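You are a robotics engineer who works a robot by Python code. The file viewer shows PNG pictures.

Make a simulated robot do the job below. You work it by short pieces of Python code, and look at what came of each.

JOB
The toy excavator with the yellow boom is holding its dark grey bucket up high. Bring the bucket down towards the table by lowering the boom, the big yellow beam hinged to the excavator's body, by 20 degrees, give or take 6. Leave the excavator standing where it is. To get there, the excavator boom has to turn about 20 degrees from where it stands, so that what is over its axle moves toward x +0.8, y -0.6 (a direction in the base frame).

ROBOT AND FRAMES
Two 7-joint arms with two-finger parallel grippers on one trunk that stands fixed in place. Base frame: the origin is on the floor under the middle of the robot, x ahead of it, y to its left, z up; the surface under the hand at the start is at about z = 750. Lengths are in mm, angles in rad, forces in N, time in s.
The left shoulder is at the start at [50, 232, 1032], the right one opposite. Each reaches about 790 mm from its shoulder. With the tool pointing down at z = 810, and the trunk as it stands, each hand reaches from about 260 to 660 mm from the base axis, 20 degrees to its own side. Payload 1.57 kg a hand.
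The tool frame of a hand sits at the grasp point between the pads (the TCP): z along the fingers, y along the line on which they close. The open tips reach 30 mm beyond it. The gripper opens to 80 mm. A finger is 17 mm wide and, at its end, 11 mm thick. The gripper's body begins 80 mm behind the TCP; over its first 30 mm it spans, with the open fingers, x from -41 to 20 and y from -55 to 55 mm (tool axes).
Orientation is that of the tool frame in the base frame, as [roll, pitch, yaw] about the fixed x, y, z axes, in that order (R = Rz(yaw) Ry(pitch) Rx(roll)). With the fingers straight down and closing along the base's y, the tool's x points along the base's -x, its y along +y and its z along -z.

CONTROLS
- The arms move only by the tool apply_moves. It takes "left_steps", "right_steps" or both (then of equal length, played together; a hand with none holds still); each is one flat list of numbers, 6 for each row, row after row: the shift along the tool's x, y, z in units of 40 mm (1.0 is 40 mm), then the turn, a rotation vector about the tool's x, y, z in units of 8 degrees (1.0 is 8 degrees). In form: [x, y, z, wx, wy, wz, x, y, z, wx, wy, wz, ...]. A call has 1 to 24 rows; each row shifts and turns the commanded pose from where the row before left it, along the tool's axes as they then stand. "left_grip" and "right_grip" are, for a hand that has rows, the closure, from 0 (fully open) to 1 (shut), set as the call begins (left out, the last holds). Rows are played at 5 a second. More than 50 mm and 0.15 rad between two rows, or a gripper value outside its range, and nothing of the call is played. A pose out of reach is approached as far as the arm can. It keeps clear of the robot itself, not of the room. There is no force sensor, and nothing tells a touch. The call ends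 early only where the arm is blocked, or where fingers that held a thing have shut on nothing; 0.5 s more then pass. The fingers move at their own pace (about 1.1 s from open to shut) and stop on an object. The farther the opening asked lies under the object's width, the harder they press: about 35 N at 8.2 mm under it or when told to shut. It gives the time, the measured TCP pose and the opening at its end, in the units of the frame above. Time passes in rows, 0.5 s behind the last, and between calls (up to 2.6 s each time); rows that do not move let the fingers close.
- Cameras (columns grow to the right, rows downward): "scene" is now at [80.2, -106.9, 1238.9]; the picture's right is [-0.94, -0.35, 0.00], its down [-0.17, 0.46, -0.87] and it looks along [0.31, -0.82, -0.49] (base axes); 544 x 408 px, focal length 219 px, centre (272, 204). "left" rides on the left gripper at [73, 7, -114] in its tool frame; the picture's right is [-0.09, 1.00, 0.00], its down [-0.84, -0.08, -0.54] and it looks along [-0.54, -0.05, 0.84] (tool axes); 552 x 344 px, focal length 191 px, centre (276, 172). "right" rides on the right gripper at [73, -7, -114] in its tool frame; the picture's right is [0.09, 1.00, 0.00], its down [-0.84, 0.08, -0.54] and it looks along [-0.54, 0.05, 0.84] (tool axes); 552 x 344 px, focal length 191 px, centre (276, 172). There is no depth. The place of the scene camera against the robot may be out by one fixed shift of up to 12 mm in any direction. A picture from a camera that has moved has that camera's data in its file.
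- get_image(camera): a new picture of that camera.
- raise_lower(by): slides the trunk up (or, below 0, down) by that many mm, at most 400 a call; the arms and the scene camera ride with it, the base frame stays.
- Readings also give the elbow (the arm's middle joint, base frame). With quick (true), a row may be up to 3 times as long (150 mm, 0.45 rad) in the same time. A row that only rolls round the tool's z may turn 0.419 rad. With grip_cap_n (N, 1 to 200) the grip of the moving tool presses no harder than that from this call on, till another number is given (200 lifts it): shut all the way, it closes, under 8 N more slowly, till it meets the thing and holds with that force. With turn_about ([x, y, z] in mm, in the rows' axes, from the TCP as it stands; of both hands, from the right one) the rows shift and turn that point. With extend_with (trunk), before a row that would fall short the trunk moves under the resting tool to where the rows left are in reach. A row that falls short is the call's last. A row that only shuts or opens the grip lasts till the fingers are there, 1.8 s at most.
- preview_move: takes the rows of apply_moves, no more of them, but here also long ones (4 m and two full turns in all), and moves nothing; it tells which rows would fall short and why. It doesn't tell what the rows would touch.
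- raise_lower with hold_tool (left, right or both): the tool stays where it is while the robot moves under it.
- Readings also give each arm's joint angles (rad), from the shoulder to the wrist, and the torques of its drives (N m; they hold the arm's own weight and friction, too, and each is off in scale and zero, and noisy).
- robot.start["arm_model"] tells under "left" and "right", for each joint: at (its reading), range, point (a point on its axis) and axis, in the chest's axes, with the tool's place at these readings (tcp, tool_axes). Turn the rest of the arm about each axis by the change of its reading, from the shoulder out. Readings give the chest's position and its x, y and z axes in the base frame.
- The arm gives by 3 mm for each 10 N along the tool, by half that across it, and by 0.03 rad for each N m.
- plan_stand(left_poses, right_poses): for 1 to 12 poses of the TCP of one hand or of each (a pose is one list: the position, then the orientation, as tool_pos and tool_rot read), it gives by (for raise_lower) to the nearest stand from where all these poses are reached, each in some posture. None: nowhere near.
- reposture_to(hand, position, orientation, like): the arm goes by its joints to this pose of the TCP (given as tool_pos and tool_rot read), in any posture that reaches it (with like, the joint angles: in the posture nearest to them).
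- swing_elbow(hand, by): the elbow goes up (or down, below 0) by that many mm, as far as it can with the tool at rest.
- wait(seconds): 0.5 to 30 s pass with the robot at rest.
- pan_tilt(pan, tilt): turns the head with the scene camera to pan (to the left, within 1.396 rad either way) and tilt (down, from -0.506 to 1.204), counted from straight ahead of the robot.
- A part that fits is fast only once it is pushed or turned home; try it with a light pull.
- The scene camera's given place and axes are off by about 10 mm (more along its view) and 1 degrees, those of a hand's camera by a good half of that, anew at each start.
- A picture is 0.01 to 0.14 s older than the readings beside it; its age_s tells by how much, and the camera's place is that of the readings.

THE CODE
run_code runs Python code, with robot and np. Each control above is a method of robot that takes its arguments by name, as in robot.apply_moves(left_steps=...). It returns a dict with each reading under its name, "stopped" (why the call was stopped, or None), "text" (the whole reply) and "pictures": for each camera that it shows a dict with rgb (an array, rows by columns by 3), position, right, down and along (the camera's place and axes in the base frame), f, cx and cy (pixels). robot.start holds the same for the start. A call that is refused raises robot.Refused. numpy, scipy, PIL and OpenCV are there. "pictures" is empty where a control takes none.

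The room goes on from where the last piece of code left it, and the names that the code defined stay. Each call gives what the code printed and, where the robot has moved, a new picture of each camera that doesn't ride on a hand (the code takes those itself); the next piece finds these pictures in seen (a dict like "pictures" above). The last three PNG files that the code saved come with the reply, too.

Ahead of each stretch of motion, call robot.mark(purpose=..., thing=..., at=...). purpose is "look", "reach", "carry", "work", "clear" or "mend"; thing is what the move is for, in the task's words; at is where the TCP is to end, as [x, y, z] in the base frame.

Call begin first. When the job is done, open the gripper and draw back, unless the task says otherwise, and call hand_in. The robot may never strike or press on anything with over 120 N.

Request:
begin()

```text
The code runs in /workdir/runs/start0.
clock: 0.0
left_tool_pos: [458.6, -57.1, 1018.6]
left_tool_rot: [-3.141, 0.0, -3.139]
left_gripper_width: 80.0
left_joint angles: [1.815, -0.168, -1.157, 0.901, 1.536, -2.011, 1.112]
left_joint torques: [13.53, 0.59, 3.3, 0.89, 0.04, -0.06, 0.16]
left_elbow: [326.4, 164.1, 1110.3]
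right_tool_pos: [316.6, -491.3, 1129.2]
right_tool_rot: [-3.139, 0.001, 3.141]
right_gripper_width: 79.9
right_joint angles: [2.187, -0.038, 1.234, 1.319, 1.004, 2.011, 1.623]
right_joint torques: [10.12, -3.07, -3.89, -2.12, -0.14, -0.03, 0.0]
right_elbow: [287.7, -239.4, 1208.8]
trunk travel left (down, up): [-201.0, 242.0]
chest position: [-0.1, 0.0, 1031.9]
chest axes: [[1.0, 0.0, 0.0], [0.0, 1.0, 0.0], [0.0, 0.0, 1.0]]
head pan, tilt: [-1.211, 0.513]
at 0 s; pictures: scene
```

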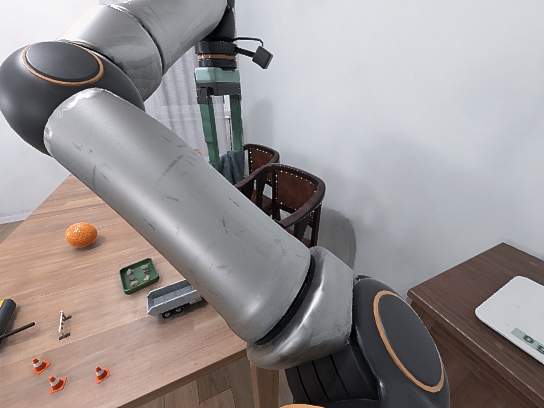

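```python
from PIL import Image
import json
def show(p,name,s=2):
    im=Image.fromarray(np.asarray(p['rgb']).astype(np.uint8))
    im=im.resize((im.width*s,im.height*s),Image.LANCZOS); im.save(name+'.png')
print({k:v for k,v in robot.start.items() if k not in('pictures',)})
for c in ['left','right']:
    r=robot.get_image(camera=c)
    p=r['pictures'][c]
    print({k:v for k,v in p.items() if k!='rgb'})
    show(p,c+'0'); globals()[c+'0']=p
```

```text
{'stopped': None, 'text': 'clock: 0.0\nleft_tool_pos: [458.6, -57.1, 1018.6]\nleft_tool_rot: [-3.141, 0.0, -3.139]\nleft_gripper_width: 80.0\nleft_joint angles: [1.815, -0.168, -1.157, 0.901, 1.536, -2.011, 1.112]\nleft_joint torques: [13.53, 0.59, 3.3, 0.89, 0.04, -0.06, 0.16]\nleft_elbow: [326.4, 164.1, 1110.3]\nright_tool_pos: [316.6, -491.3, 1129.2]\nright_tool_rot: [-3.139, 0.001, 3.141]\nright_gripper_width: 79.9\nright_joint angles: [2.187, -0.038, 1.234, 1.319, 1.004, 2.011, 1.623]\nright_joint torques: [10.12, -3.07, -3.89, -2.12, -0.14, -0.03, 0.0]\nright_elbow: [287.7, -239.4, 1208.8]\ntrunk travel left (down, up): [-201.0, 242.0]\nchest position: [-0.1, 0.0, 1031.9]\nchest axes: [[1.0, 0.0, 0.0], [0.0, 1.0, 0.0], [0.0, 0.0, 1.0]]\nhead pan, tilt: [-1.211, 0.513]', 'clock': 0.0, 'left_tool_pos': [458.6, -57.1, 1018.6], 'left_tool_rot': [-3.141, 0.0, -3.139], 'left_gripper_width': 80.0, 'left_joint angles': [1.815, -0.168, -1.157, 0.901, 1.536, -2.011, 1.112], 'left_joint torques': [13.53, 0.59, 3.3, 0.89, 0.04, -0.06, 0.16], 'left_elbow': [326.4, 164.1, 1110.3], 'right_tool_pos': [316.6, -491.3, 1129.2], 'right_tool_rot': [-3.139, 0.001, 3.141], 'right_gripper_width': 79.9, 'right_joint angles': [2.187, -0.038, 1.234, 1.319, 1.004, 2.011, 1.623], 'right_joint torques': [10.12, -3.07, -3.89, -2.12, -0.14, -0.03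, 0.0], 'right_elbow': [287.7, -239.4, 1208.8], 'trunk travel left (down, up)': [-201.0, 242.0], 'chest position': [-0.1, 0.0, 1031.9], 'chest axes': [[1.0, 0.0, 0.0], [0.0, 1.0, 0.0], [0.0, 0.0, 1.0]], 'head pan, tilt': [-1.211, 0.513], 'arm_model': {'left': {'at': [1.81549, -0.16668, -1.15733, 0.90111, 1.53624, -2.0101, 1.1123], 'range': [[-1.15192, 2.96706], [-0.40143, 2.56563], [-2.56563, 2.56563], [0.03491, 2.51327], [-2.86234, 2.86234], [-2.00713, 2.00713], [-3.00197, 3.00197]], 'point': [[50.0, 167.7, 0.0], [50.0, 232.1, 0.0], [134.5, 217.4, 21.1], [326.9, 165.1, 77.4], [381.6, 99.8, 115.5], [459.5, -57.4, 197.9], [459.5, -57.4, 142.9]], 'axis': [[0.0, -1.0, 0.0], [-0.2422, 0.0, 0.9702], [-0.9568, 0.166, -0.2389], [0.1571, -0.3962, -0.9046], [-0.402, 0.811, -0.425], [-0.8961, -0.4439, 0.0005], [0.0006, 0.0, 1.0]], 'slides': [False, False, False, False, False, False, False], 'tcp': [459.4, -57.4, -12.1], 'tool_axes': [[-1.0, -0.0015, 0.0006], [-0.0015, 1.0, 0.0], [-0.0006, 0.0, -1.0]]}, 'right': {'at': [2.18655, -0.0391, 1.23342, 1.31912, 1.00391, 2.00992, 1.62298], 'range': [[-1.15192, 2.96706], [-0.40143, 2.56563], [-2.56563, 2.56563], [0.03491, 2.51327], [-2.86234, 2.86234], [-2.00713, 2.00713], [-3.00197, 3.00197]], 'point': [[50.0, -167.7, 0.0], [50.0, -232.1, 0.0], [122.1, -228.6, 51.0], [287.0, -239.4, 175.8], [307.9, -316.4, 224.4], [317.0, -491.5, 307.0], [317.1, -491.5, 252.0]], 'axis': [[0.0, -1.0, 0.0], [0.5776, 0.0, -0.8163], [0.8157, 0.0391, 0.5772], [0.5556, -0.3308, -0.7628], [0.0471, -0.9035, 0.4261], [0.9986, 0.0524, 0.0008], [0.0008, -0.001, -1.0]], 'slides': [False, False, False, False, False, False, False], 'tcp': [317.2, -491.7, 97.0], 'tool_axes': [[-1.0, -0.0003, -0.0008], [-0.0003, 1.0, -0.001], [0.0008, -0.001, -1.0]]}}}
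{'position': array([ 386.3,  -49.5, 1134.7]), 'right': array([ 0.0907,  0.9959, -0.0013]), 'down': array([ 0.8368, -0.0755,  0.5422]), 'along': array([ 0.5399, -0.0503, -0.8403]), 'f': 190.8, 'cx': 276.0, 'cy': 172.0, 'age_s': 0.037}
{'position': array([ 244.5, -497.5, 1243.9]), 'right': array([-0.0934,  0.9956, -0.0011]), 'down': array([0.8363, 0.0791, 0.5425]), 'along': array([ 0.5403,  0.0497, -0.8401]), 'f': 190.8, 'cx': 276.0, 'cy': 172.0, 'age_s': 0.048}
at 0 s; pictures: left0.png, right0.png
```

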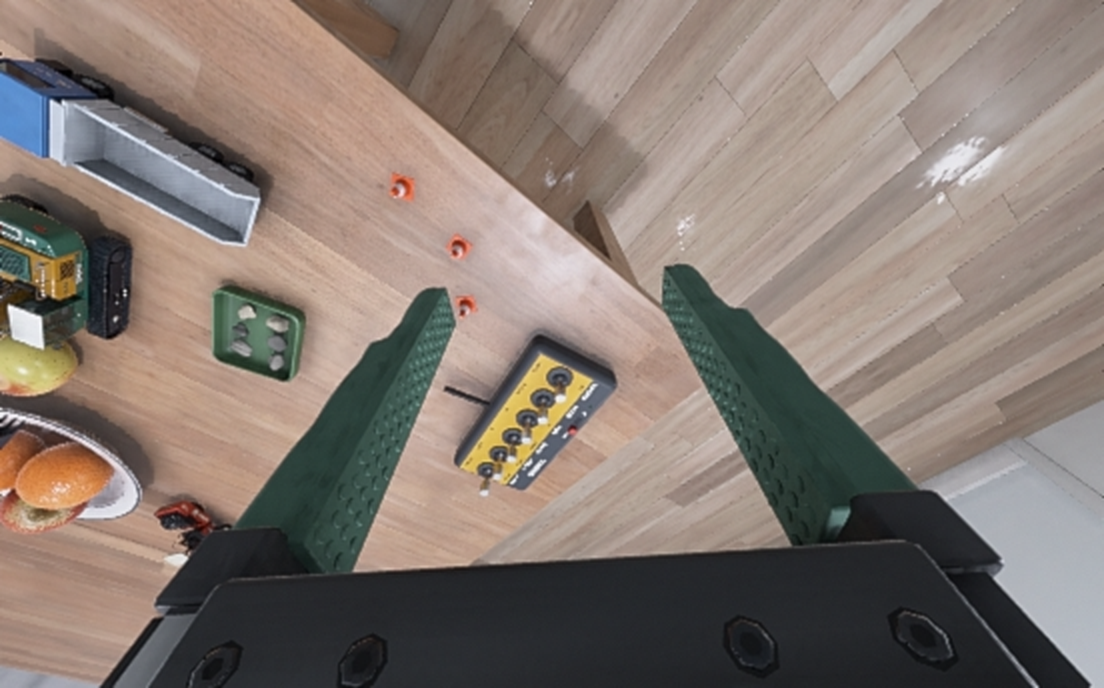

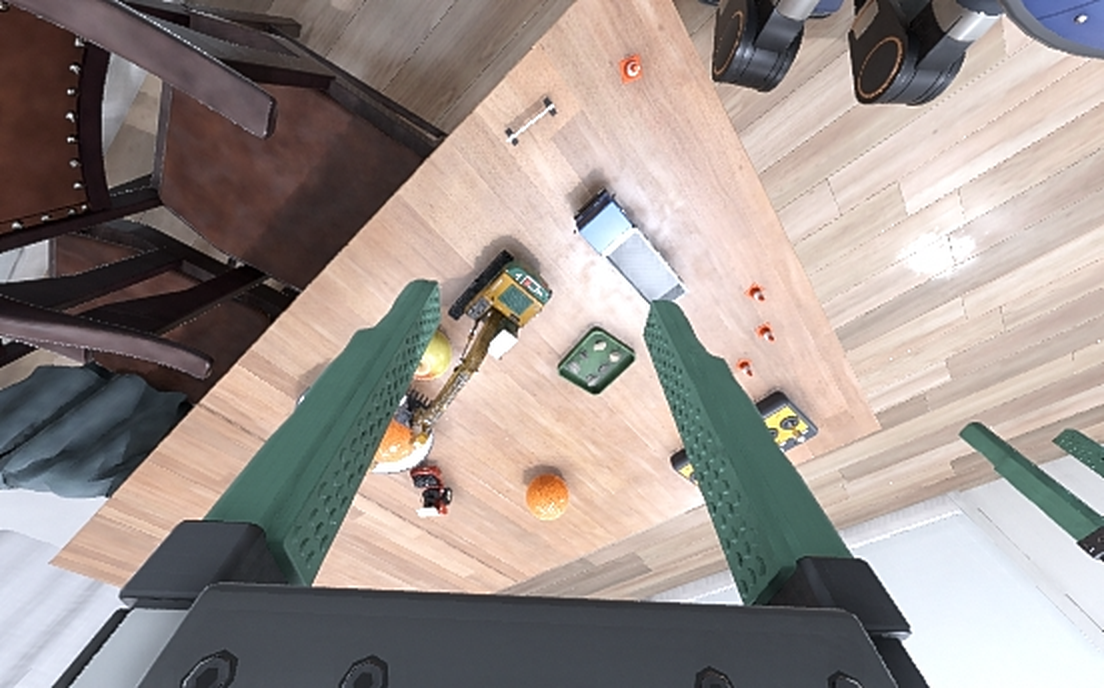

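```python
def crop(p,box,name,s=6):
    im=Image.fromarray(np.asarray(p['rgb']).astype(np.uint8)).crop(box)
    im=im.resize((im.width*s,im.height*s),Image.BICUBIC); im.save(name+'.png')
def ray(p,u,v):
    d=np.array(p['along'])+np.array(p['right'])*(u-p['cx'])/p['f']+np.array(p['down'])*(v-p['cy'])/p['f']
    return np.array(p['position'],float),d/np.linalg.norm(d)
def onz(p,u,v,z):
    o,d=ray(p,u,v); return o+d*(z-o[2])/d[2]
def proj(p,X):
    d=np.array(X,float)-np.array(p['position'])
    z=d@np.array(p['along'])
    return np.array([p['cx']+p['f']*(d@np.array(p['right']))/z,p['cy']+p['f']*(d@np.array(p['down']))/z])
def tri(obs):
    A=np.zeros((3,3));b=np.zeros(3)
    for p,u,v in obs:
        o,d=ray(p,u,v);M=np.eye(3)-np.outer(d,d);A+=M;b+=M@o
    X=np.linalg.solve(A,b)
    return X,[np.round(proj(p,X)-[u,v],1) for p,u,v in obs]
np.set_printoptions(precision=2,suppress=True)
crop(left0,(210,155,320,255),'a',9)
crop(right0,(180,110,300,260),'b',7)
print(onz(left0,268,208,780), onz(right0,255,150,780), onz(right0,210,205,850))
```

```text
[ 719.87 -100.6   780.  ] [ 477.93 -532.97  780.  ] [ 623.28 -645.9   850.  ]
at 0 s; pictures: a.png, b.png
```

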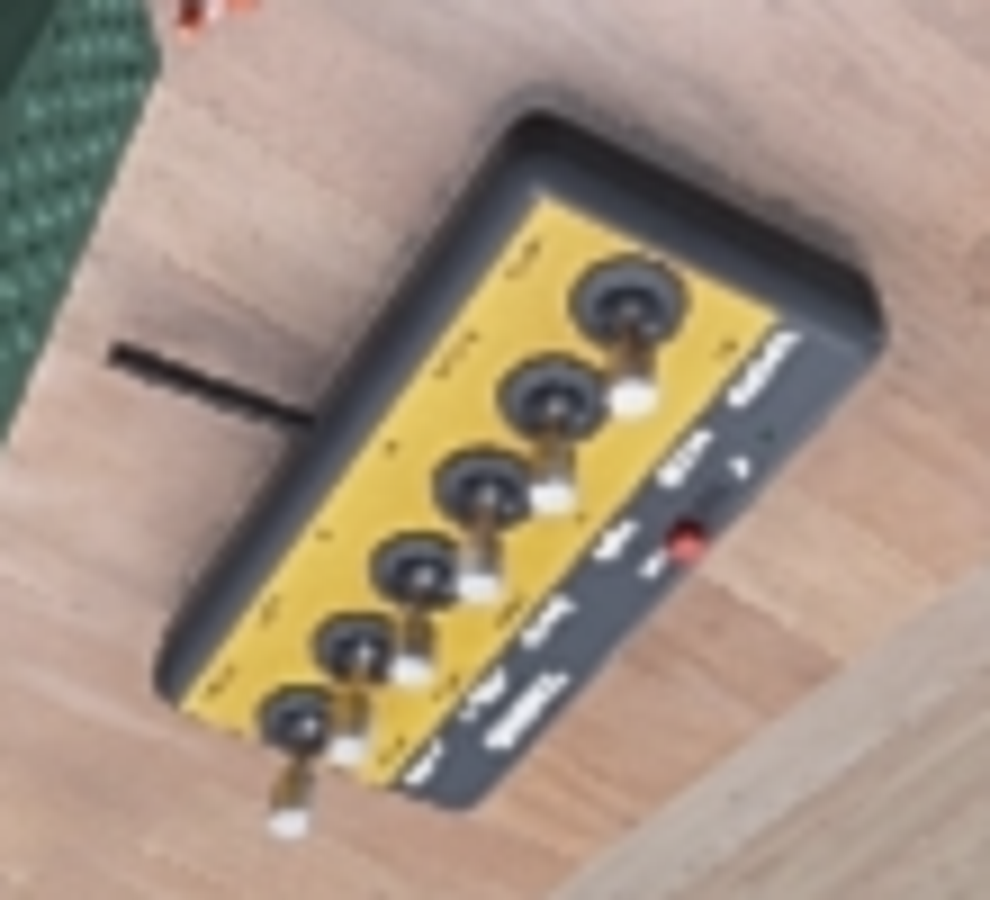

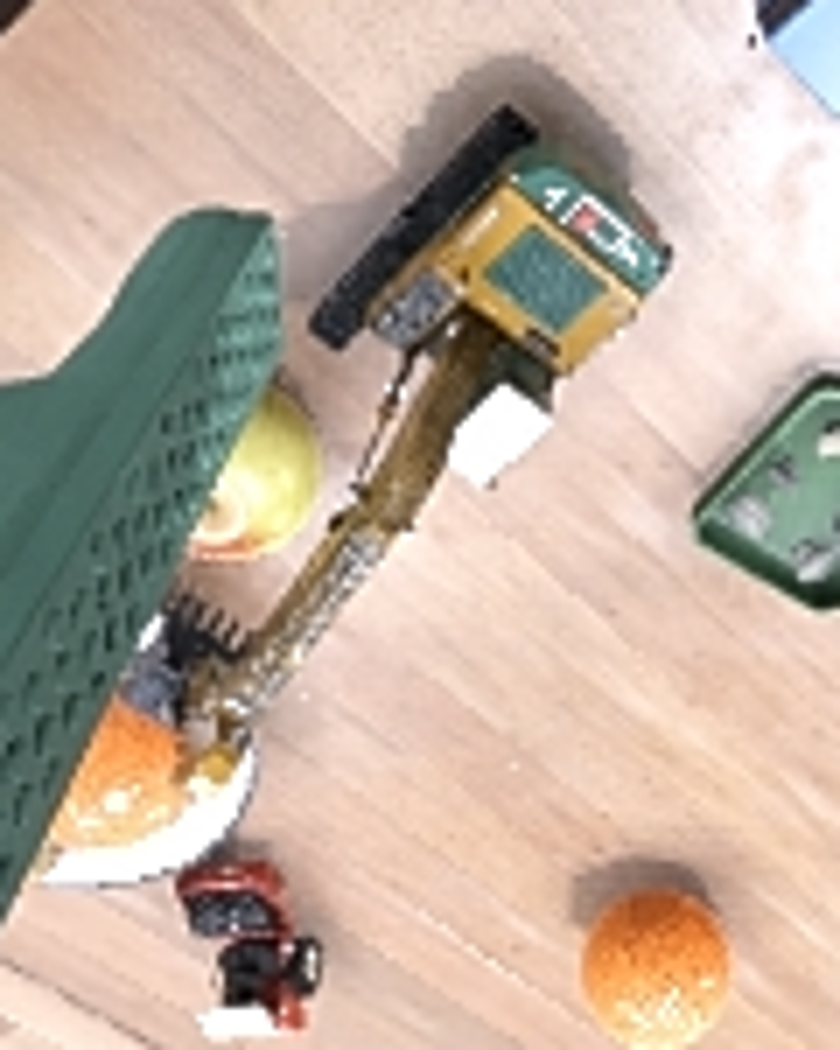

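```python
robot.mark(purpose="look",thing="toy excavator and its remote",at=[458.6,-57.1,1018.6])
r=robot.pan_tilt(pan=-0.6,tilt=0.62)
print(r['text'])
p=robot.get_image(camera='scene')['pictures']['scene']; scene1=p
print({k:v for k,v in p.items() if k!='rgb'})
show(p,'a',2)
```

```text
clock: 1.4
left_tool_pos: [458.6, -57.1, 1018.7]
left_tool_rot: [-3.141, 0.0, -3.139]
left_gripper_width: 80.0
left_joint angles: [1.815, -0.168, -1.157, 0.901, 1.536, -2.011, 1.112]
left_joint torques: [13.47, 0.9, 3.91, 0.7, 0.07, -0.1, 0.12]
left_elbow: [326.4, 164.1, 1110.3]
right_tool_pos: [316.6, -491.3, 1129.2]
right_tool_rot: [-3.139, 0.001, 3.141]
right_gripper_width: 79.9
right_joint angles: [2.187, -0.038, 1.234, 1.319, 1.004, 2.011, 1.623]
right_joint torques: [10.07, -3.06, -3.98, -2.04, -0.16, -0.08, 0.01]
right_elbow: [287.7, -239.4, 1208.8]
trunk travel left (down, up): [-201.0, 242.0]
chest position: [-0.1, 0.0, 1031.9]
chest axes: [[1.0, 0.0, 0.0], [0.0, 1.0, 0.0], [0.0, 0.0, 1.0]]
head pan, tilt: [-0.602, 0.62]
{'position': array([ 130.5,  -62.1, 1226.8]), 'right': array([-0.57, -0.82,  0.  ]), 'down': array([-0.48,  0.33, -0.81]), 'along': array([ 0.67, -0.46, -0.58]), 'f': 218.9, 'cx': 272.0, 'cy': 204.0, 'age_s': 0.033}
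at 1 s; pictures: scene, a.png
```

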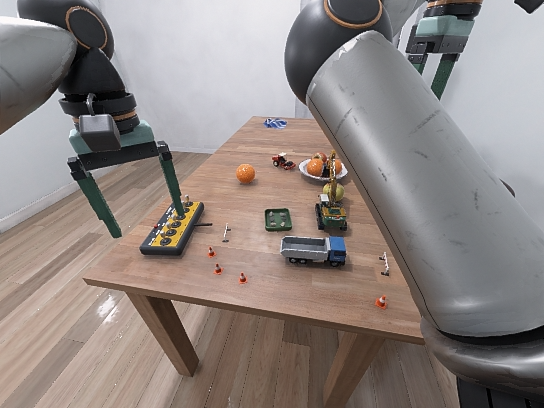

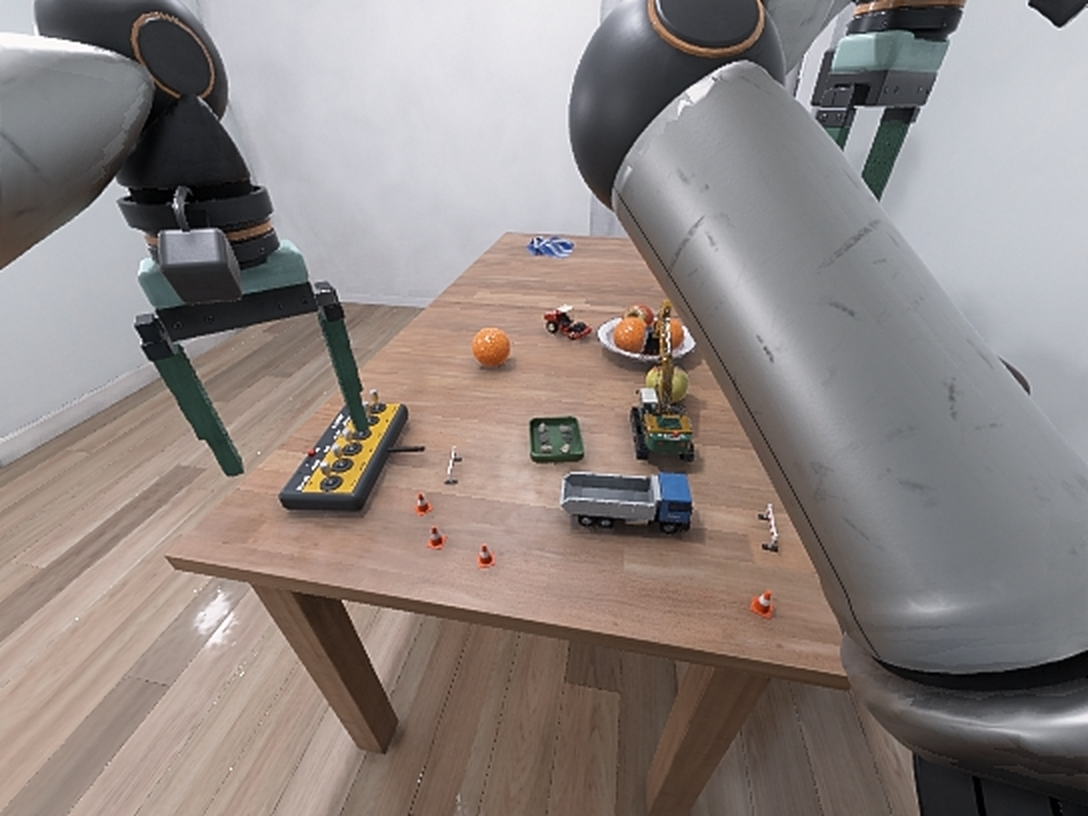

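```python
from PIL import ImageDraw
def cropg(p,box,name,s=8,step=10,pts=None):
    im=Image.fromarray(np.asarray(p['rgb']).astype(np.uint8)).crop(box)
    im=im.resize((im.width*s,im.height*s),Image.BICUBIC)
    d=ImageDraw.Draw(im)
    for u in range((box[0]//step+1)*step,box[2],step):
        x=(u-box[0])*s; d.line([(x,0),(x,8)],fill=(255,0,0)); d.text((x+2,8),str(u),fill=(255,0,0))
    for v in range((box[1]//step+1)*step,box[3],step):
        y=(v-box[1])*s; d.line([(0,y),(8,y)],fill=(255,0,0)); d.text((10,y-5),str(v),fill=(255,0,0))
    if pts is not None:
        for X in pts:
            u,v=proj(p,X) if len(X)==3 else X
            x=(u-box[0])*s;y=(v-box[1])*s
            d.ellipse([x-3,y-3,x+3,y+3],outline=(0,255,255))
    im.save(name+'.png')
cropg(scene1,(130,185,230,265),'a',10)
cropg(scene1,(295,140,365,240),'b',10)
cropg(right0,(325,185,425,255),'c',10)
```

```text
at 1 s; pictures: a.png, b.png, c.png
```

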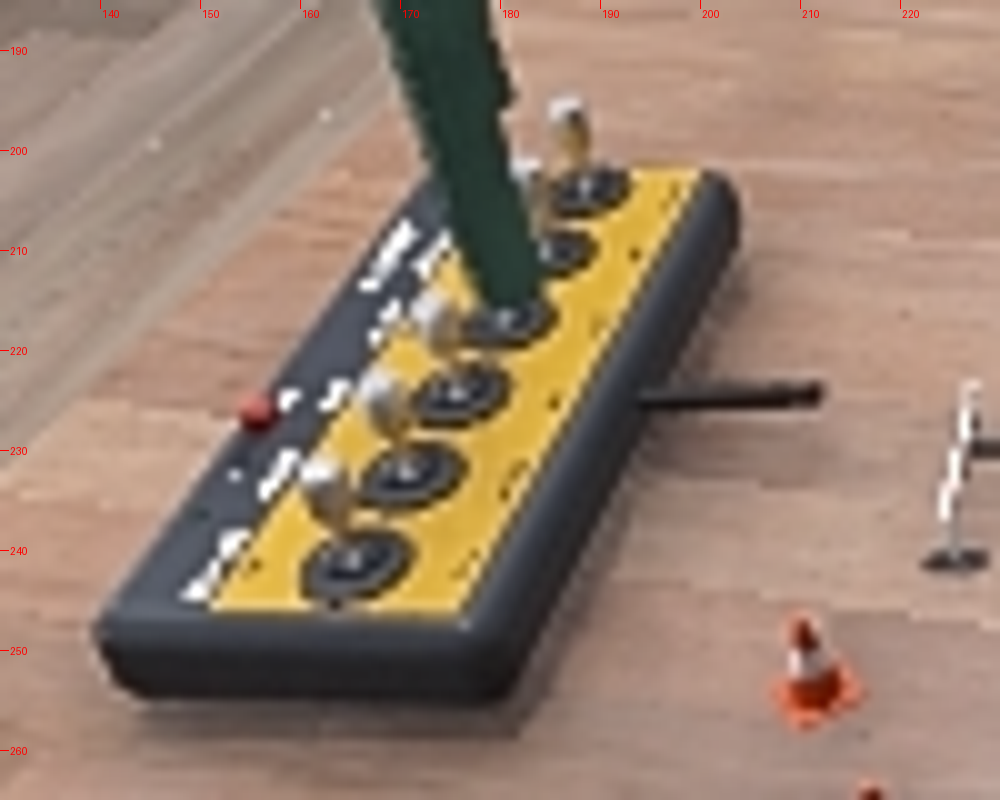

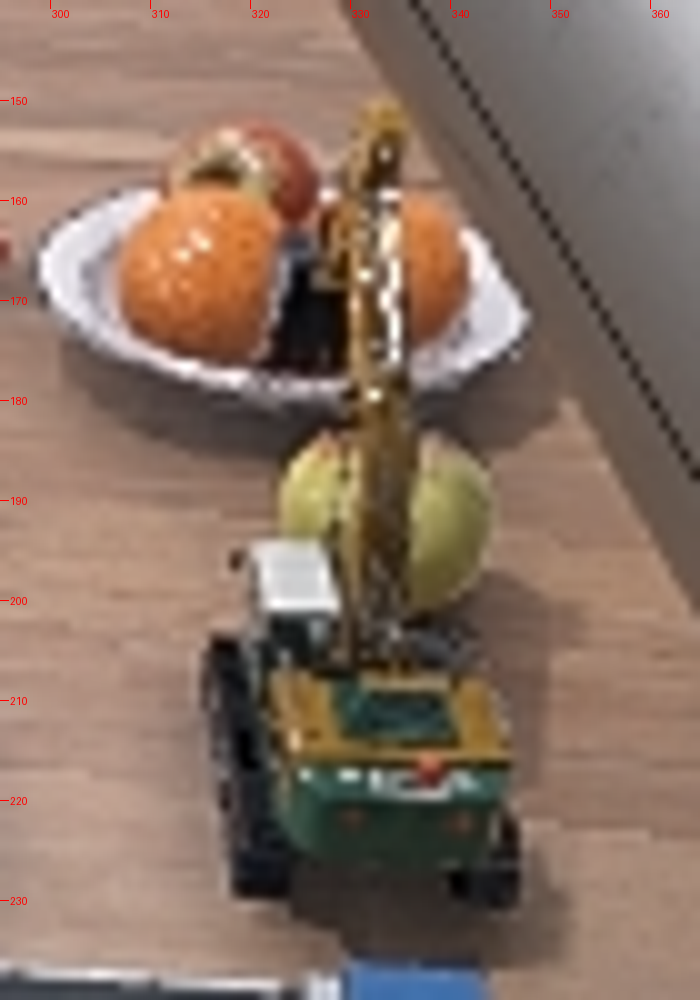

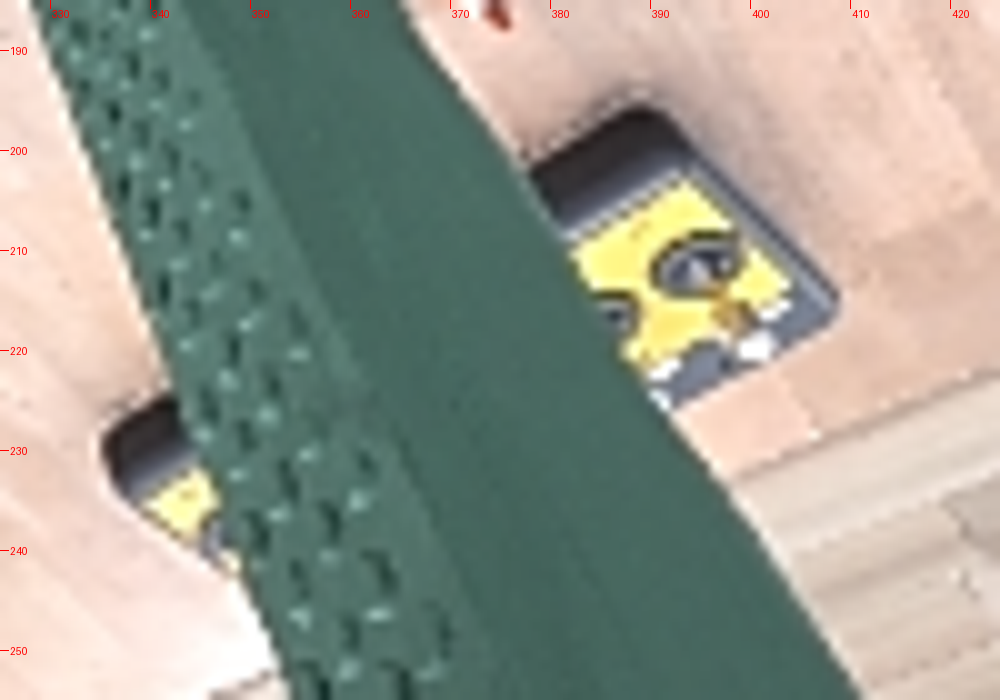

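```python
Lb=[(279.8,188.7),(271.4,199.4),(263.9,209.6),(256.7,218.8),(250,227.2),(243.7,235)]
Sb=[(165.7,241.4),(171.1,232.4),(176.1,224.4),(180.7,217),(185,210.2),(188.8,204)]
for a,b in zip(Lb,Sb): print(tri([(left0,*a),(scene1,*b)]))
print('L1 3view',tri([(left0,*Lb[0]),(scene1,*Sb[0]),(right0,394.7,211.5)]))
print('L1 LR',tri([(left0,*Lb[0]),(right0,394.7,211.5)]))
print('L1 top',tri([(left0,280.2,199.2),(scene1,162,231.8),(right0,400.6,219.8)]))
print('L1 top LR',tri([(left0,280.2,199.2),(right0,400.6,219.8)]))
print('stick top',tri([(scene1,333,151.5),(right0,180+215/7,110+765/7)]))
print('cab roof',tri([(scene1,324.2,197.7),(right0,180+500/7,110+432/7)]))
print('red sw',tri([(scene1,338,216.8),(right0,180+587/7,110+215/7)]))
print('boom knee',tri([(scene1,333,179),(right0,180+368/7,110+525/7)]))
print('teeth',tri([(scene1,327,177),(right0,180+205/7,110+612/7)]))
print('apple',tri([(scene1,333.5,192),(right0,180+235/7,110+470/7),(left0,16,180)]))
print('cones',tri([(left0,201,93.5),(scene1,242.7,280),(right0,377,145.5)]))
print('orange',tri([(scene1,245.5,173.5),(right0,273.5,248)]))
```

```text
(array([651.06, -64.96, 793.21]), [array([ 0.2, -0.1]), array([ 0.2, -0.1])])
(array([681.48, -86.87, 792.29]), [array([ 0.3, -0.1]), array([ 0.3, -0.2])])
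(array([ 717.87, -109.29,  786.24]), [array([ 0.4, -0.2]), array([ 0.3, -0.3])])
(array([ 750.  , -131.93,  784.2 ]), [array([ 0.5, -0.3]), array([ 0.4, -0.4])])
(array([ 780.51, -154.53,  783.32]), [array([ 0.6, -0.5]), array([ 0.4, -0.5])])
(array([ 807.55, -176.16,  784.98]), [array([ 0.7, -0.6]), array([ 0.4, -0.6])])
L1 3view (array([657.71, -65.35, 785.74]), [array([0.2, 0.2]), array([0.5, 0.3]), array([0.1, 0.3])])
L1 LR (array([657.27, -65.83, 785.19]), [array([-0., -0.]), array([-0.,  0.])])
L1 top (array([658.29, -65.29, 821.56]), [array([0.1, 0.2]), array([0.4, 0.3]), array([0.1, 0.3])])
L1 top LR (array([658.01, -65.58, 820.93]), [array([-0. , -0.1]), array([-0.,  0.])])
stick top (array([ 575.54, -610.93,  949.46]), [array([0.7, 1. ]), array([0.2, 1.8])])
cab roof (array([ 518.72, -535.7 ,  830.01]), [array([0.6, 0.6]), array([0.2, 1. ])])
red sw (array([ 434.08, -509.06,  819.32]), [array([0.7, 0.5]), array([0.2, 1. ])])
boom knee (array([ 527.23, -574.37,  882.14]), [array([0.7, 0.7]), array([0.2, 1.4])])
teeth (array([ 621.31, -655.06,  823.84]), [array([0.3, 0.3]), array([0.1, 0.6])])
apple (array([ 577.  , -650.61,  784.28]), [array([ 0. , -0.4]), array([-0.1,  0.5]), array([ 0.8, -1.3])])
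cones (array([ 445.  , -193.97,  755.57]), [array([1.3, 0.8]), array([1.5, 0.1]), array([0.5, 0.3])])
orange (array([ 892.34, -446.8 ,  783.54]), [array([0.2, 0.3]), array([0. , 0.4])])
at 1 s; pictures: none, as the robot has not moved
```

```python
def avg(cam,n=6):
    ps=[robot.get_image(camera=cam)['pictures'][cam] for i in range(n)]
    p=dict(ps[-1]); p['rgb']=np.mean([np.asarray(q['rgb'],float) for q in ps],0); return p
cropg(left0,(0,85,85,205),'a',9)
cropg(right0,(215,115,285,195),'b',13)
cropg(right0,(185,165,255,240),'c',13)
```

```text
at 1 s; pictures: a.png, b.png, c.png
```

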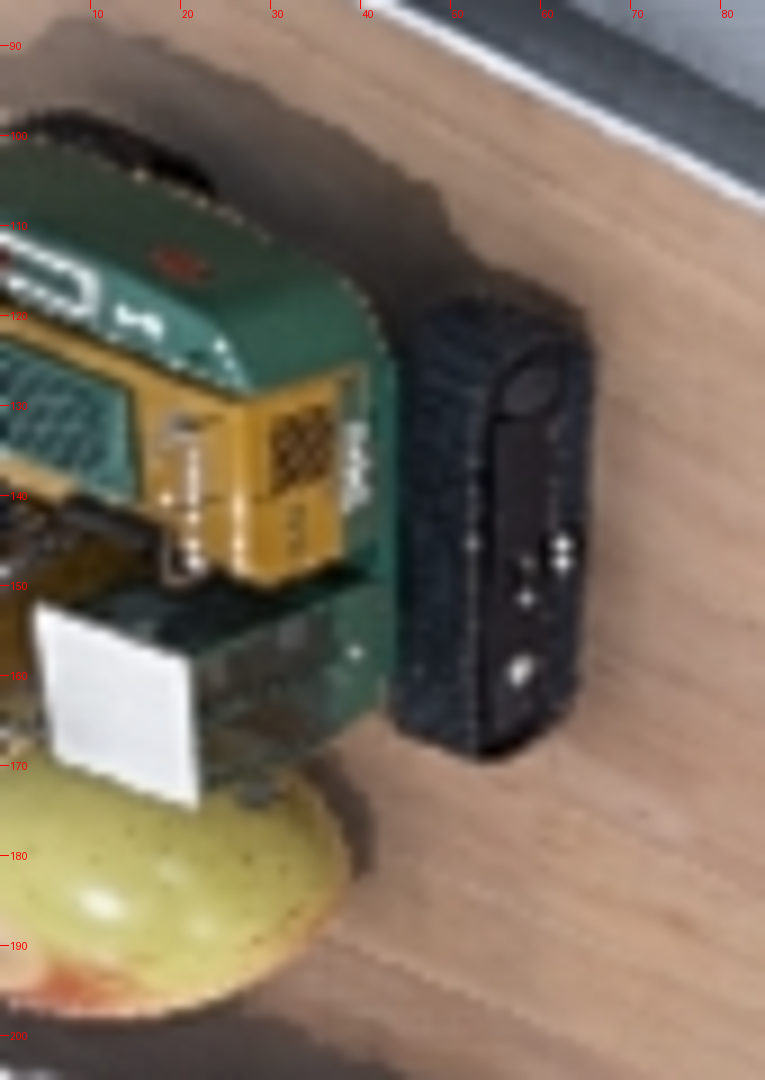

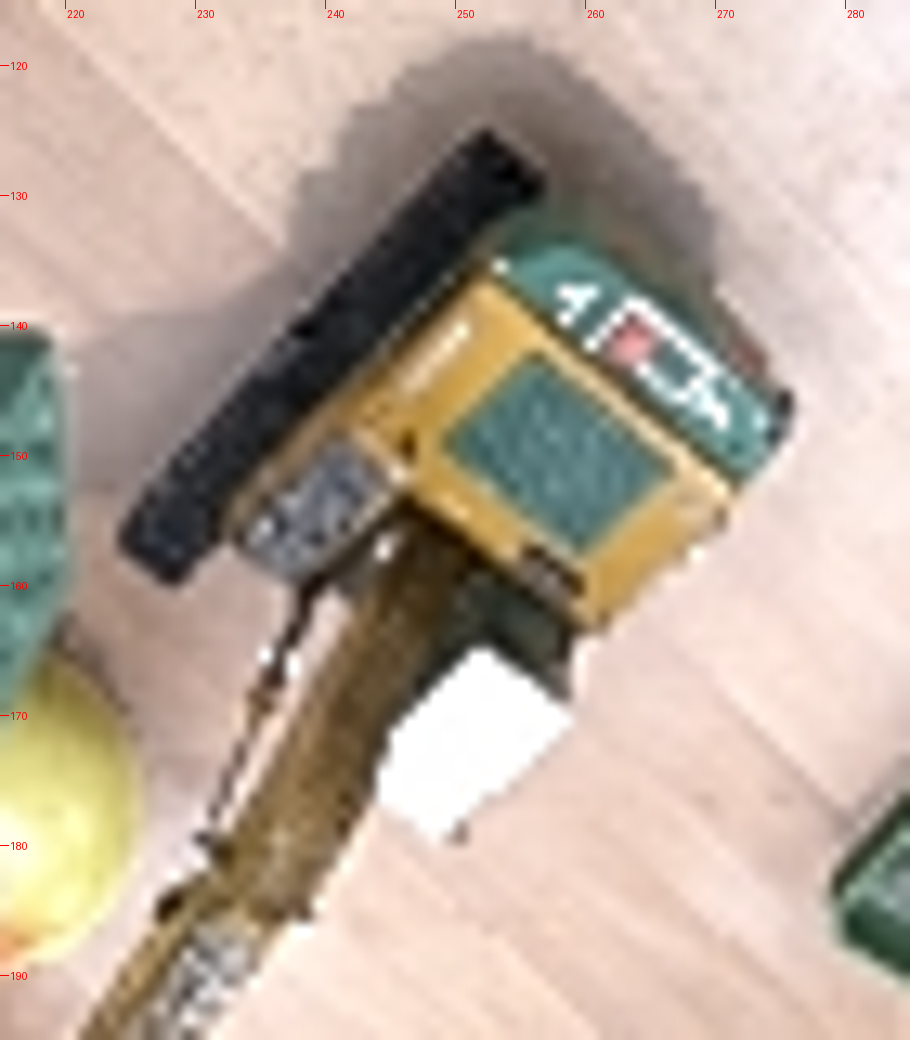

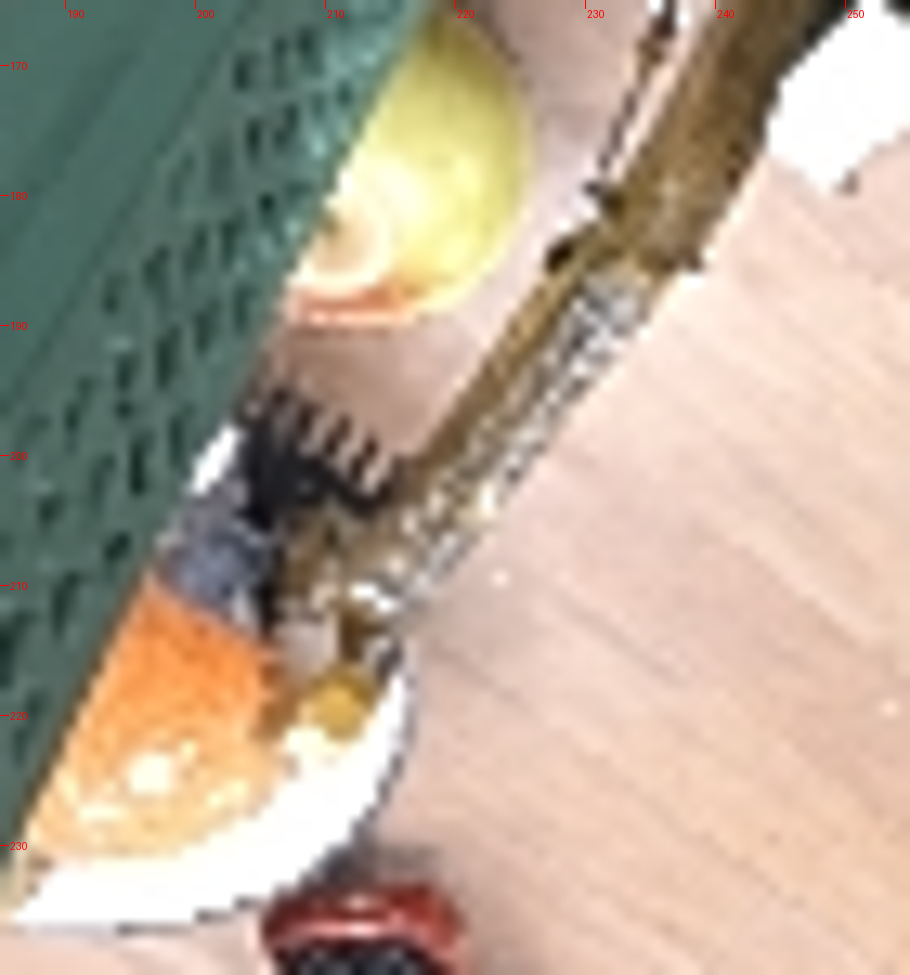

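```python
# cab roof corners: rear-left, front-left, front-right, rear-right
R_=[(259,170.3),(248.8,180),(242.5,174),(252.2,164.5)]
L_=[(21.3,158),(22,174.8),(6.3,169.3),(3.8,151.8)]
S_=[(320.8,201.3),(320,194),(327.5,194),(329,201.5)]
for a,b,c in zip(R_,L_,S_):
    print(tri([(right0,*a),(left0,*b)]), tri([(right0,*a),(left0,*b),(scene1,*c)]))
print('hood rear-left',tri([(right0,271.3,152.7),(left0,27.5,129.5)]))
print('grille RL',tri([(right0,267,151),(left0,14.3,127.5)]))
print('grille FL',tri([(right0,259.5,157.8),(left0,15.5,140.8)]))
for z in [815]:
    g=[onz(right0,*q,z) for q in [(267,151),(259.5,157.8),(248.7,148.7),(256.5,141.8),(252.3,136.3),(271.3,152.7)]]
    print(np.array(g))
print('track R',onz(right0,252.3,125,765),onz(right0,224,156,765),onz(right0,228.5,160,765))
print('boom pin?',onz(right0,244.5,157,800),onz(right0,244.5,157,790))
```

```text
(array([ 507.16, -516.83,  835.45]), [array([-0.1,  0.3]), array([ 0. , -0.5])]) (array([ 509.28, -514.93,  833.39]), [array([0.7, 0.7]), array([ 3.3, -0.1]), array([ 1.6, -0.5])])
(array([ 539.52, -542.04,  836.73]), [array([-0.1,  0.5]), array([ 0.1, -0.8])]) (array([ 541.18, -540.81,  834.67]), [array([0.4, 0.6]), array([ 2.6, -0.7]), array([ 1.1, -0.5])])
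(array([ 523.73, -558.65,  837.16]), [array([-0.2,  1.1]), array([ 0.2, -1.6])]) (array([ 525.  , -557.69,  836.  ]), [array([0.2, 1.3]), array([ 2. , -1.4]), array([ 0.9, -0.2])])
(array([ 491.7 , -534.47,  836.79]), [array([-0.1,  0.6]), array([ 0. , -0.9])]) (array([ 493.34, -533.1 ,  834.78]), [array([0.5, 0.8]), array([ 3. , -0.7]), array([ 1.3, -0.5])])
hood rear-left (array([ 463.59, -489.41,  817.15]), [array([-0.1,  0.3]), array([ 0. , -0.4])])
grille RL (array([ 456.8 , -500.4 ,  823.27]), [array([-0.1,  0.3]), array([ 0. , -0.4])])
grille FL (array([ 478.62, -517.98,  823.03]), [array([-0.1,  0.6]), array([ 0. , -0.9])])
[[ 460.28 -500.34  815.  ]
 [ 481.33 -518.1   815.  ]
 [ 458.21 -545.97  815.  ]
 [ 437.89 -527.41  815.  ]
 [ 424.64 -537.94  815.  ]
 [ 464.   -489.27  815.  ]]
track R [ 414.64 -543.47  765.  ] [ 512.61 -620.98  765.  ] [ 524.49 -608.81  765.  ]
boom pin? [ 490.94 -558.3   800.  ] [ 496.49 -559.67  790.  ]
at 1 s; pictures: none, as the robot has not moved
```

```python
from scipy.spatial.transform import Rotation as Rot
hd=np.radians(-37.5); F=np.array([np.cos(hd),np.sin(hd),0]); Lf=np.array([-np.sin(hd),np.cos(hd),0]); Z=np.array([0,0,1.])
O=np.array([499,-551,0.])
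def E(X): X=np.array(X)-O; return np.array([X@F,X@Lf,X[2]])
def W(s,l,z): return O+s*F+l*Lf+z*Z
def onl(p,u,v,l=0):
    o,d=ray(p,u,v); t=(l-(o-O)@Lf)/(d@Lf); return o+t*d
for n,q in dict(teeth=(209,197.5),top=(210.7,219.3),knee=(232.8,185),buck=(201,208)).items():
    print(n,[E(onl(right0,*q,l)) for l in(-3,0,3)])
print(E([577,-650.6,784]), E(scene1['position']),E(right0['position']),E(left0['position']))
def camat(p0,pos0,rot0,pos,R):
    R0=Rot.from_euler('xyz',rot0).as_matrix(); M=R@R0.T
    q=dict(p0); q['position']=np.array(pos)+M@(p0['position']-np.array(pos0))
    for k in('right','down','along'): q[k]=M@p0[k]
    return q
lp=robot.start['left_tool_pos']; lr=robot.start['left_tool_rot']; RL=Rot.from_euler('xyz',lr).as_matrix()
for a in [0,15,20,24,30,60,70,80]:
    q=camat(left0,lp,lr,lp,RL@Rot.from_euler('z',a,degrees=True).as_matrix())
    print(a,[np.round(proj(q,W(*x))) for x in [(0,0,795),(-70,40,750),(100,0,950),(160,0,825),(200,0,850),(180,0,750)]])
```

```text
teeth [array([185.92,  -3.  , 795.61]), array([197.44,  -0.  , 783.33]), array([208.96,   3.  , 771.04])]
top [array([ 96.51,  -3.  , 946.06]), array([105.58,   0.  , 937.9 ]), array([114.65,   3.  , 929.74])]
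knee [array([ 35.14,  -3.  , 879.67]), array([ 42.52,  -0.  , 869.69]), array([ 49.91,   3.  , 859.71])]
buck [array([220.58,  -3.  , 814.77]), array([233.05,  -0.  , 803.01]), array([245.52,   3.  , 791.25])]
[122.51 -31.53 784.  ] [-589.97  163.54 1226.8 ] [-234.48 -112.49 1243.9 ] [-394.7   329.26 1134.7 ]
0 [array([ 25., 145.]), array([ 71., 119.]), array([-84., 240.]), array([ 15., 207.]), array([  3., 227.]), array([ 49., 192.])]
15 [array([ 80., 195.]), array([109., 164.]), array([ 22., 286.]), array([ 85., 247.]), array([ 80., 265.]), array([107., 230.])]
20 [array([ 97., 207.]), array([121., 176.]), array([ 50., 297.]), array([105., 257.]), array([102., 274.]), array([125., 239.])]
24 [array([111., 216.]), array([132., 184.]), array([ 72., 304.]), array([121., 264.]), array([119., 280.]), array([139., 245.])]
30 [array([130., 227.]), array([147., 196.]), array([102., 313.]), array([144., 272.]), array([143., 288.]), array([159., 253.])]
60 [array([219., 260.]), array([220., 231.]), array([228., 336.]), array([247., 294.]), array([252., 308.]), array([252., 275.])]
70 [array([248., 265.]), array([244., 236.]), array([266., 338.]), array([279., 295.]), array([286., 308.]), array([282., 275.])]
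80 [array([275., 266.]), array([267., 238.]), array([304., 337.]), array([311., 294.]), array([321., 306.]), array([312., 273.])]
at 1 s; pictures: none, as the robot has not moved
```

```python
from scipy.spatial.transform import Slerp
cmd={'left':(np.array(robot.start['left_tool_pos']),Rot.from_euler('xyz',robot.start['left_tool_rot']).as_matrix()),
     'right':(np.array(robot.start['right_tool_pos']),Rot.from_euler('xyz',robot.start['right_tool_rot']).as_matrix())}
def toolR(az,tilt):
    az=np.radians(az);t=np.radians(tilt);f=np.array([np.cos(az),np.sin(az),0])
    z=f*np.sin(t)-Z*np.cos(t); y=np.array([-np.sin(az),np.cos(az),0]); x=np.cross(y,z)
    return np.stack([x,y,z],1)
def rows_from(poses,p0,R0):
    out=[]
    for p,R in poses:
        out+=list(R0.T@(p-p0)/40)+list(Rot.from_matrix(R0.T@R).as_rotvec()/np.radians(8)); p0,R0=p,R
    return [float(x) for x in out]
def line(hand,p1,R1,dmm=30,drad=0.11,nmin=2):
    p0,R0=cmd[hand]; p1=np.array(p1,float)
    ang=Rot.from_matrix(R0.T@R1).magnitude()
    n=max(nmin,int(np.ceil(max(np.linalg.norm(p1-p0)/dmm,ang/drad))))
    t=np.arange(1,n+1)/n; t=0.5*t+0.5*(3*t*t-2*t**3)
    sl=Slerp([0,1],Rot.from_matrix([R0,R1]))
    return rows_from([(p0+(p1-p0)*s,sl(min(s,1)).as_matrix()) for s in t],p0,R0)
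pL=np.array([490,-240,960.]);RL1=toolR(-78,35)
rowsL=line('left',pL,RL1);print(len(rowsL)//6)
print(robot.preview_move(left_steps=rowsL)['text'])
q=camat(left0,lp,lr,pL,RL1);print(q['position'],E(q['position']))
print([np.round(proj(q,W(*x))) for x in [(0,0,795),(-70,40,750),(100,0,950),(160,0,825),(200,0,850),(180,0,750)]])
```

```text
14
every row is in reach
[ 471.39 -115.34 1013.65] [-287.11  328.83 1013.65]
[array([260., 158.]), array([247., 125.]), array([290., 223.]), array([300., 182.]), array([309., 192.]), array([301., 161.])]
at 1 s; pictures: scene
```

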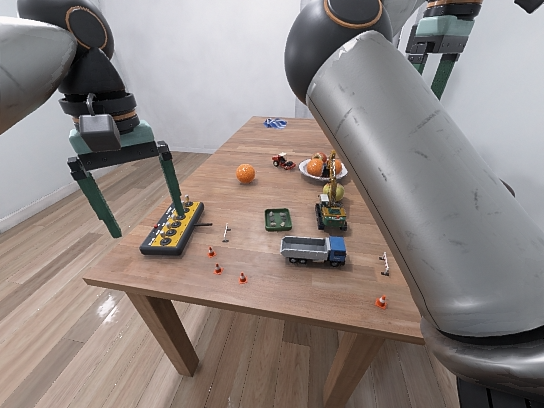

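```python
for az,t in [(-35,40),(-40,40),(-45,40),(-40,45),(-45,45),(-50,45)]:
    R=toolR(az,t); wr=np.array([495,-100,1120.]); P=wr+210*R[:,2]
    q=camat(left0,lp,lr,P,R)
    print(az,t,P,E(q['position']),[tuple(np.round(proj(q,W(*x))).astype(int).tolist()) for x in [(0,0,795),(-80,0,800),(100,0,950),(160,0,825),(220,0,850),(180,0,750)]])
```

```text
-35 40 [ 605.57 -177.42  959.13] [-273.08  363.3  1001.61] [(61, 118), (-8, 86), (95, 215), (129, 165), (145, 181), (140, 141)]
-40 40 [ 598.4  -186.77  959.13] [-272.41  362.86 1001.61] [(92, 126), (35, 100), (125, 215), (153, 168), (167, 183), (162, 145)]
-45 40 [ 590.45 -195.45  959.13] [-271.77  362.37 1001.61] [(119, 132), (70, 111), (150, 215), (174, 170), (188, 184), (182, 148)]
-40 45 [ 608.75 -195.45  971.51] [-262.12  362.41 1002.5 ] [(79, 105), (11, 75), (121, 198), (148, 150), (163, 165), (155, 126)]
-45 45 [ 600.   -205.    971.51] [-261.56  361.02 1002.5 ] [(109, 112), (52, 88), (147, 198), (170, 152), (184, 166), (176, 129)]
-50 45 [ 590.45 -213.75  971.51] [-261.13  359.59 1002.5 ] [(134, 117), (86, 98), (170, 198), (190, 154), (204, 167), (196, 131)]
at 1 s; pictures: none, as the robot has not moved
```

```python
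RL1=toolR(-38,43); pL=np.array([492,-98,1120.])+210*RL1[:,2]
rowsL=line('left',pL,RL1);print(len(rowsL)//6,pL)
pv=robot.preview_move(left_steps=rowsL)['text'];print(pv)
if 'every row' in pv:
    robot.mark(purpose="look",thing="excavator boom, its hinge and the room under the bucket",at=pL.tolist())
    r=robot.apply_moves(left_steps=rowsL); cmd['left']=(pL,RL1); print(r['text'], list(r['pictures']))
    left1=robot.get_image(camera='left')['pictures']['left']; show(left1,'a',2); cropg(left1,(10,70,200,240),'b',6)
```

```text
10 [ 604.86 -186.17  966.42]
every row is in reach
clock: 3.9
left_tool_pos: [605.0, -185.6, 967.8]
left_tool_rot: [3.138, 0.749, 2.473]
left_gripper_width: 80.0
left_joint angles: [1.688, -0.309, -1.363, 0.674, 1.253, -1.056, 0.365]
left_joint torques: [13.85, 0.42, 3.22, 1.68, -0.23, 0.51, 0.19]
left_elbow: [321.4, 122.6, 1068.8]
right_tool_pos: [316.6, -491.1, 1129.3]
right_tool_rot: [-3.139, 0.001, 3.141]
right_gripper_width: 79.9
right_joint angles: [2.189, -0.038, 1.232, 1.316, 1.004, 2.012, 1.623]
right_joint torques: [10.1, -2.8, -3.89, -2.11, -0.17, -0.04, 0.0]
right_elbow: [284.9, -240.3, 1209.5]
left joints allow a turn about the tool's z of: [3.316, -2.618]
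trunk travel left (down, up): [-201.0, 242.0]
chest position: [0.5, 0.2, 1031.1]
chest axes: [[1.0, 0.0, 0.0], [0.0, 1.0, -0.0002], [0.0, 0.0002, 1.0]]
head pan, tilt: [-0.6, 0.62] []
at 4 s; pictures: scene, a.png, b.png
```

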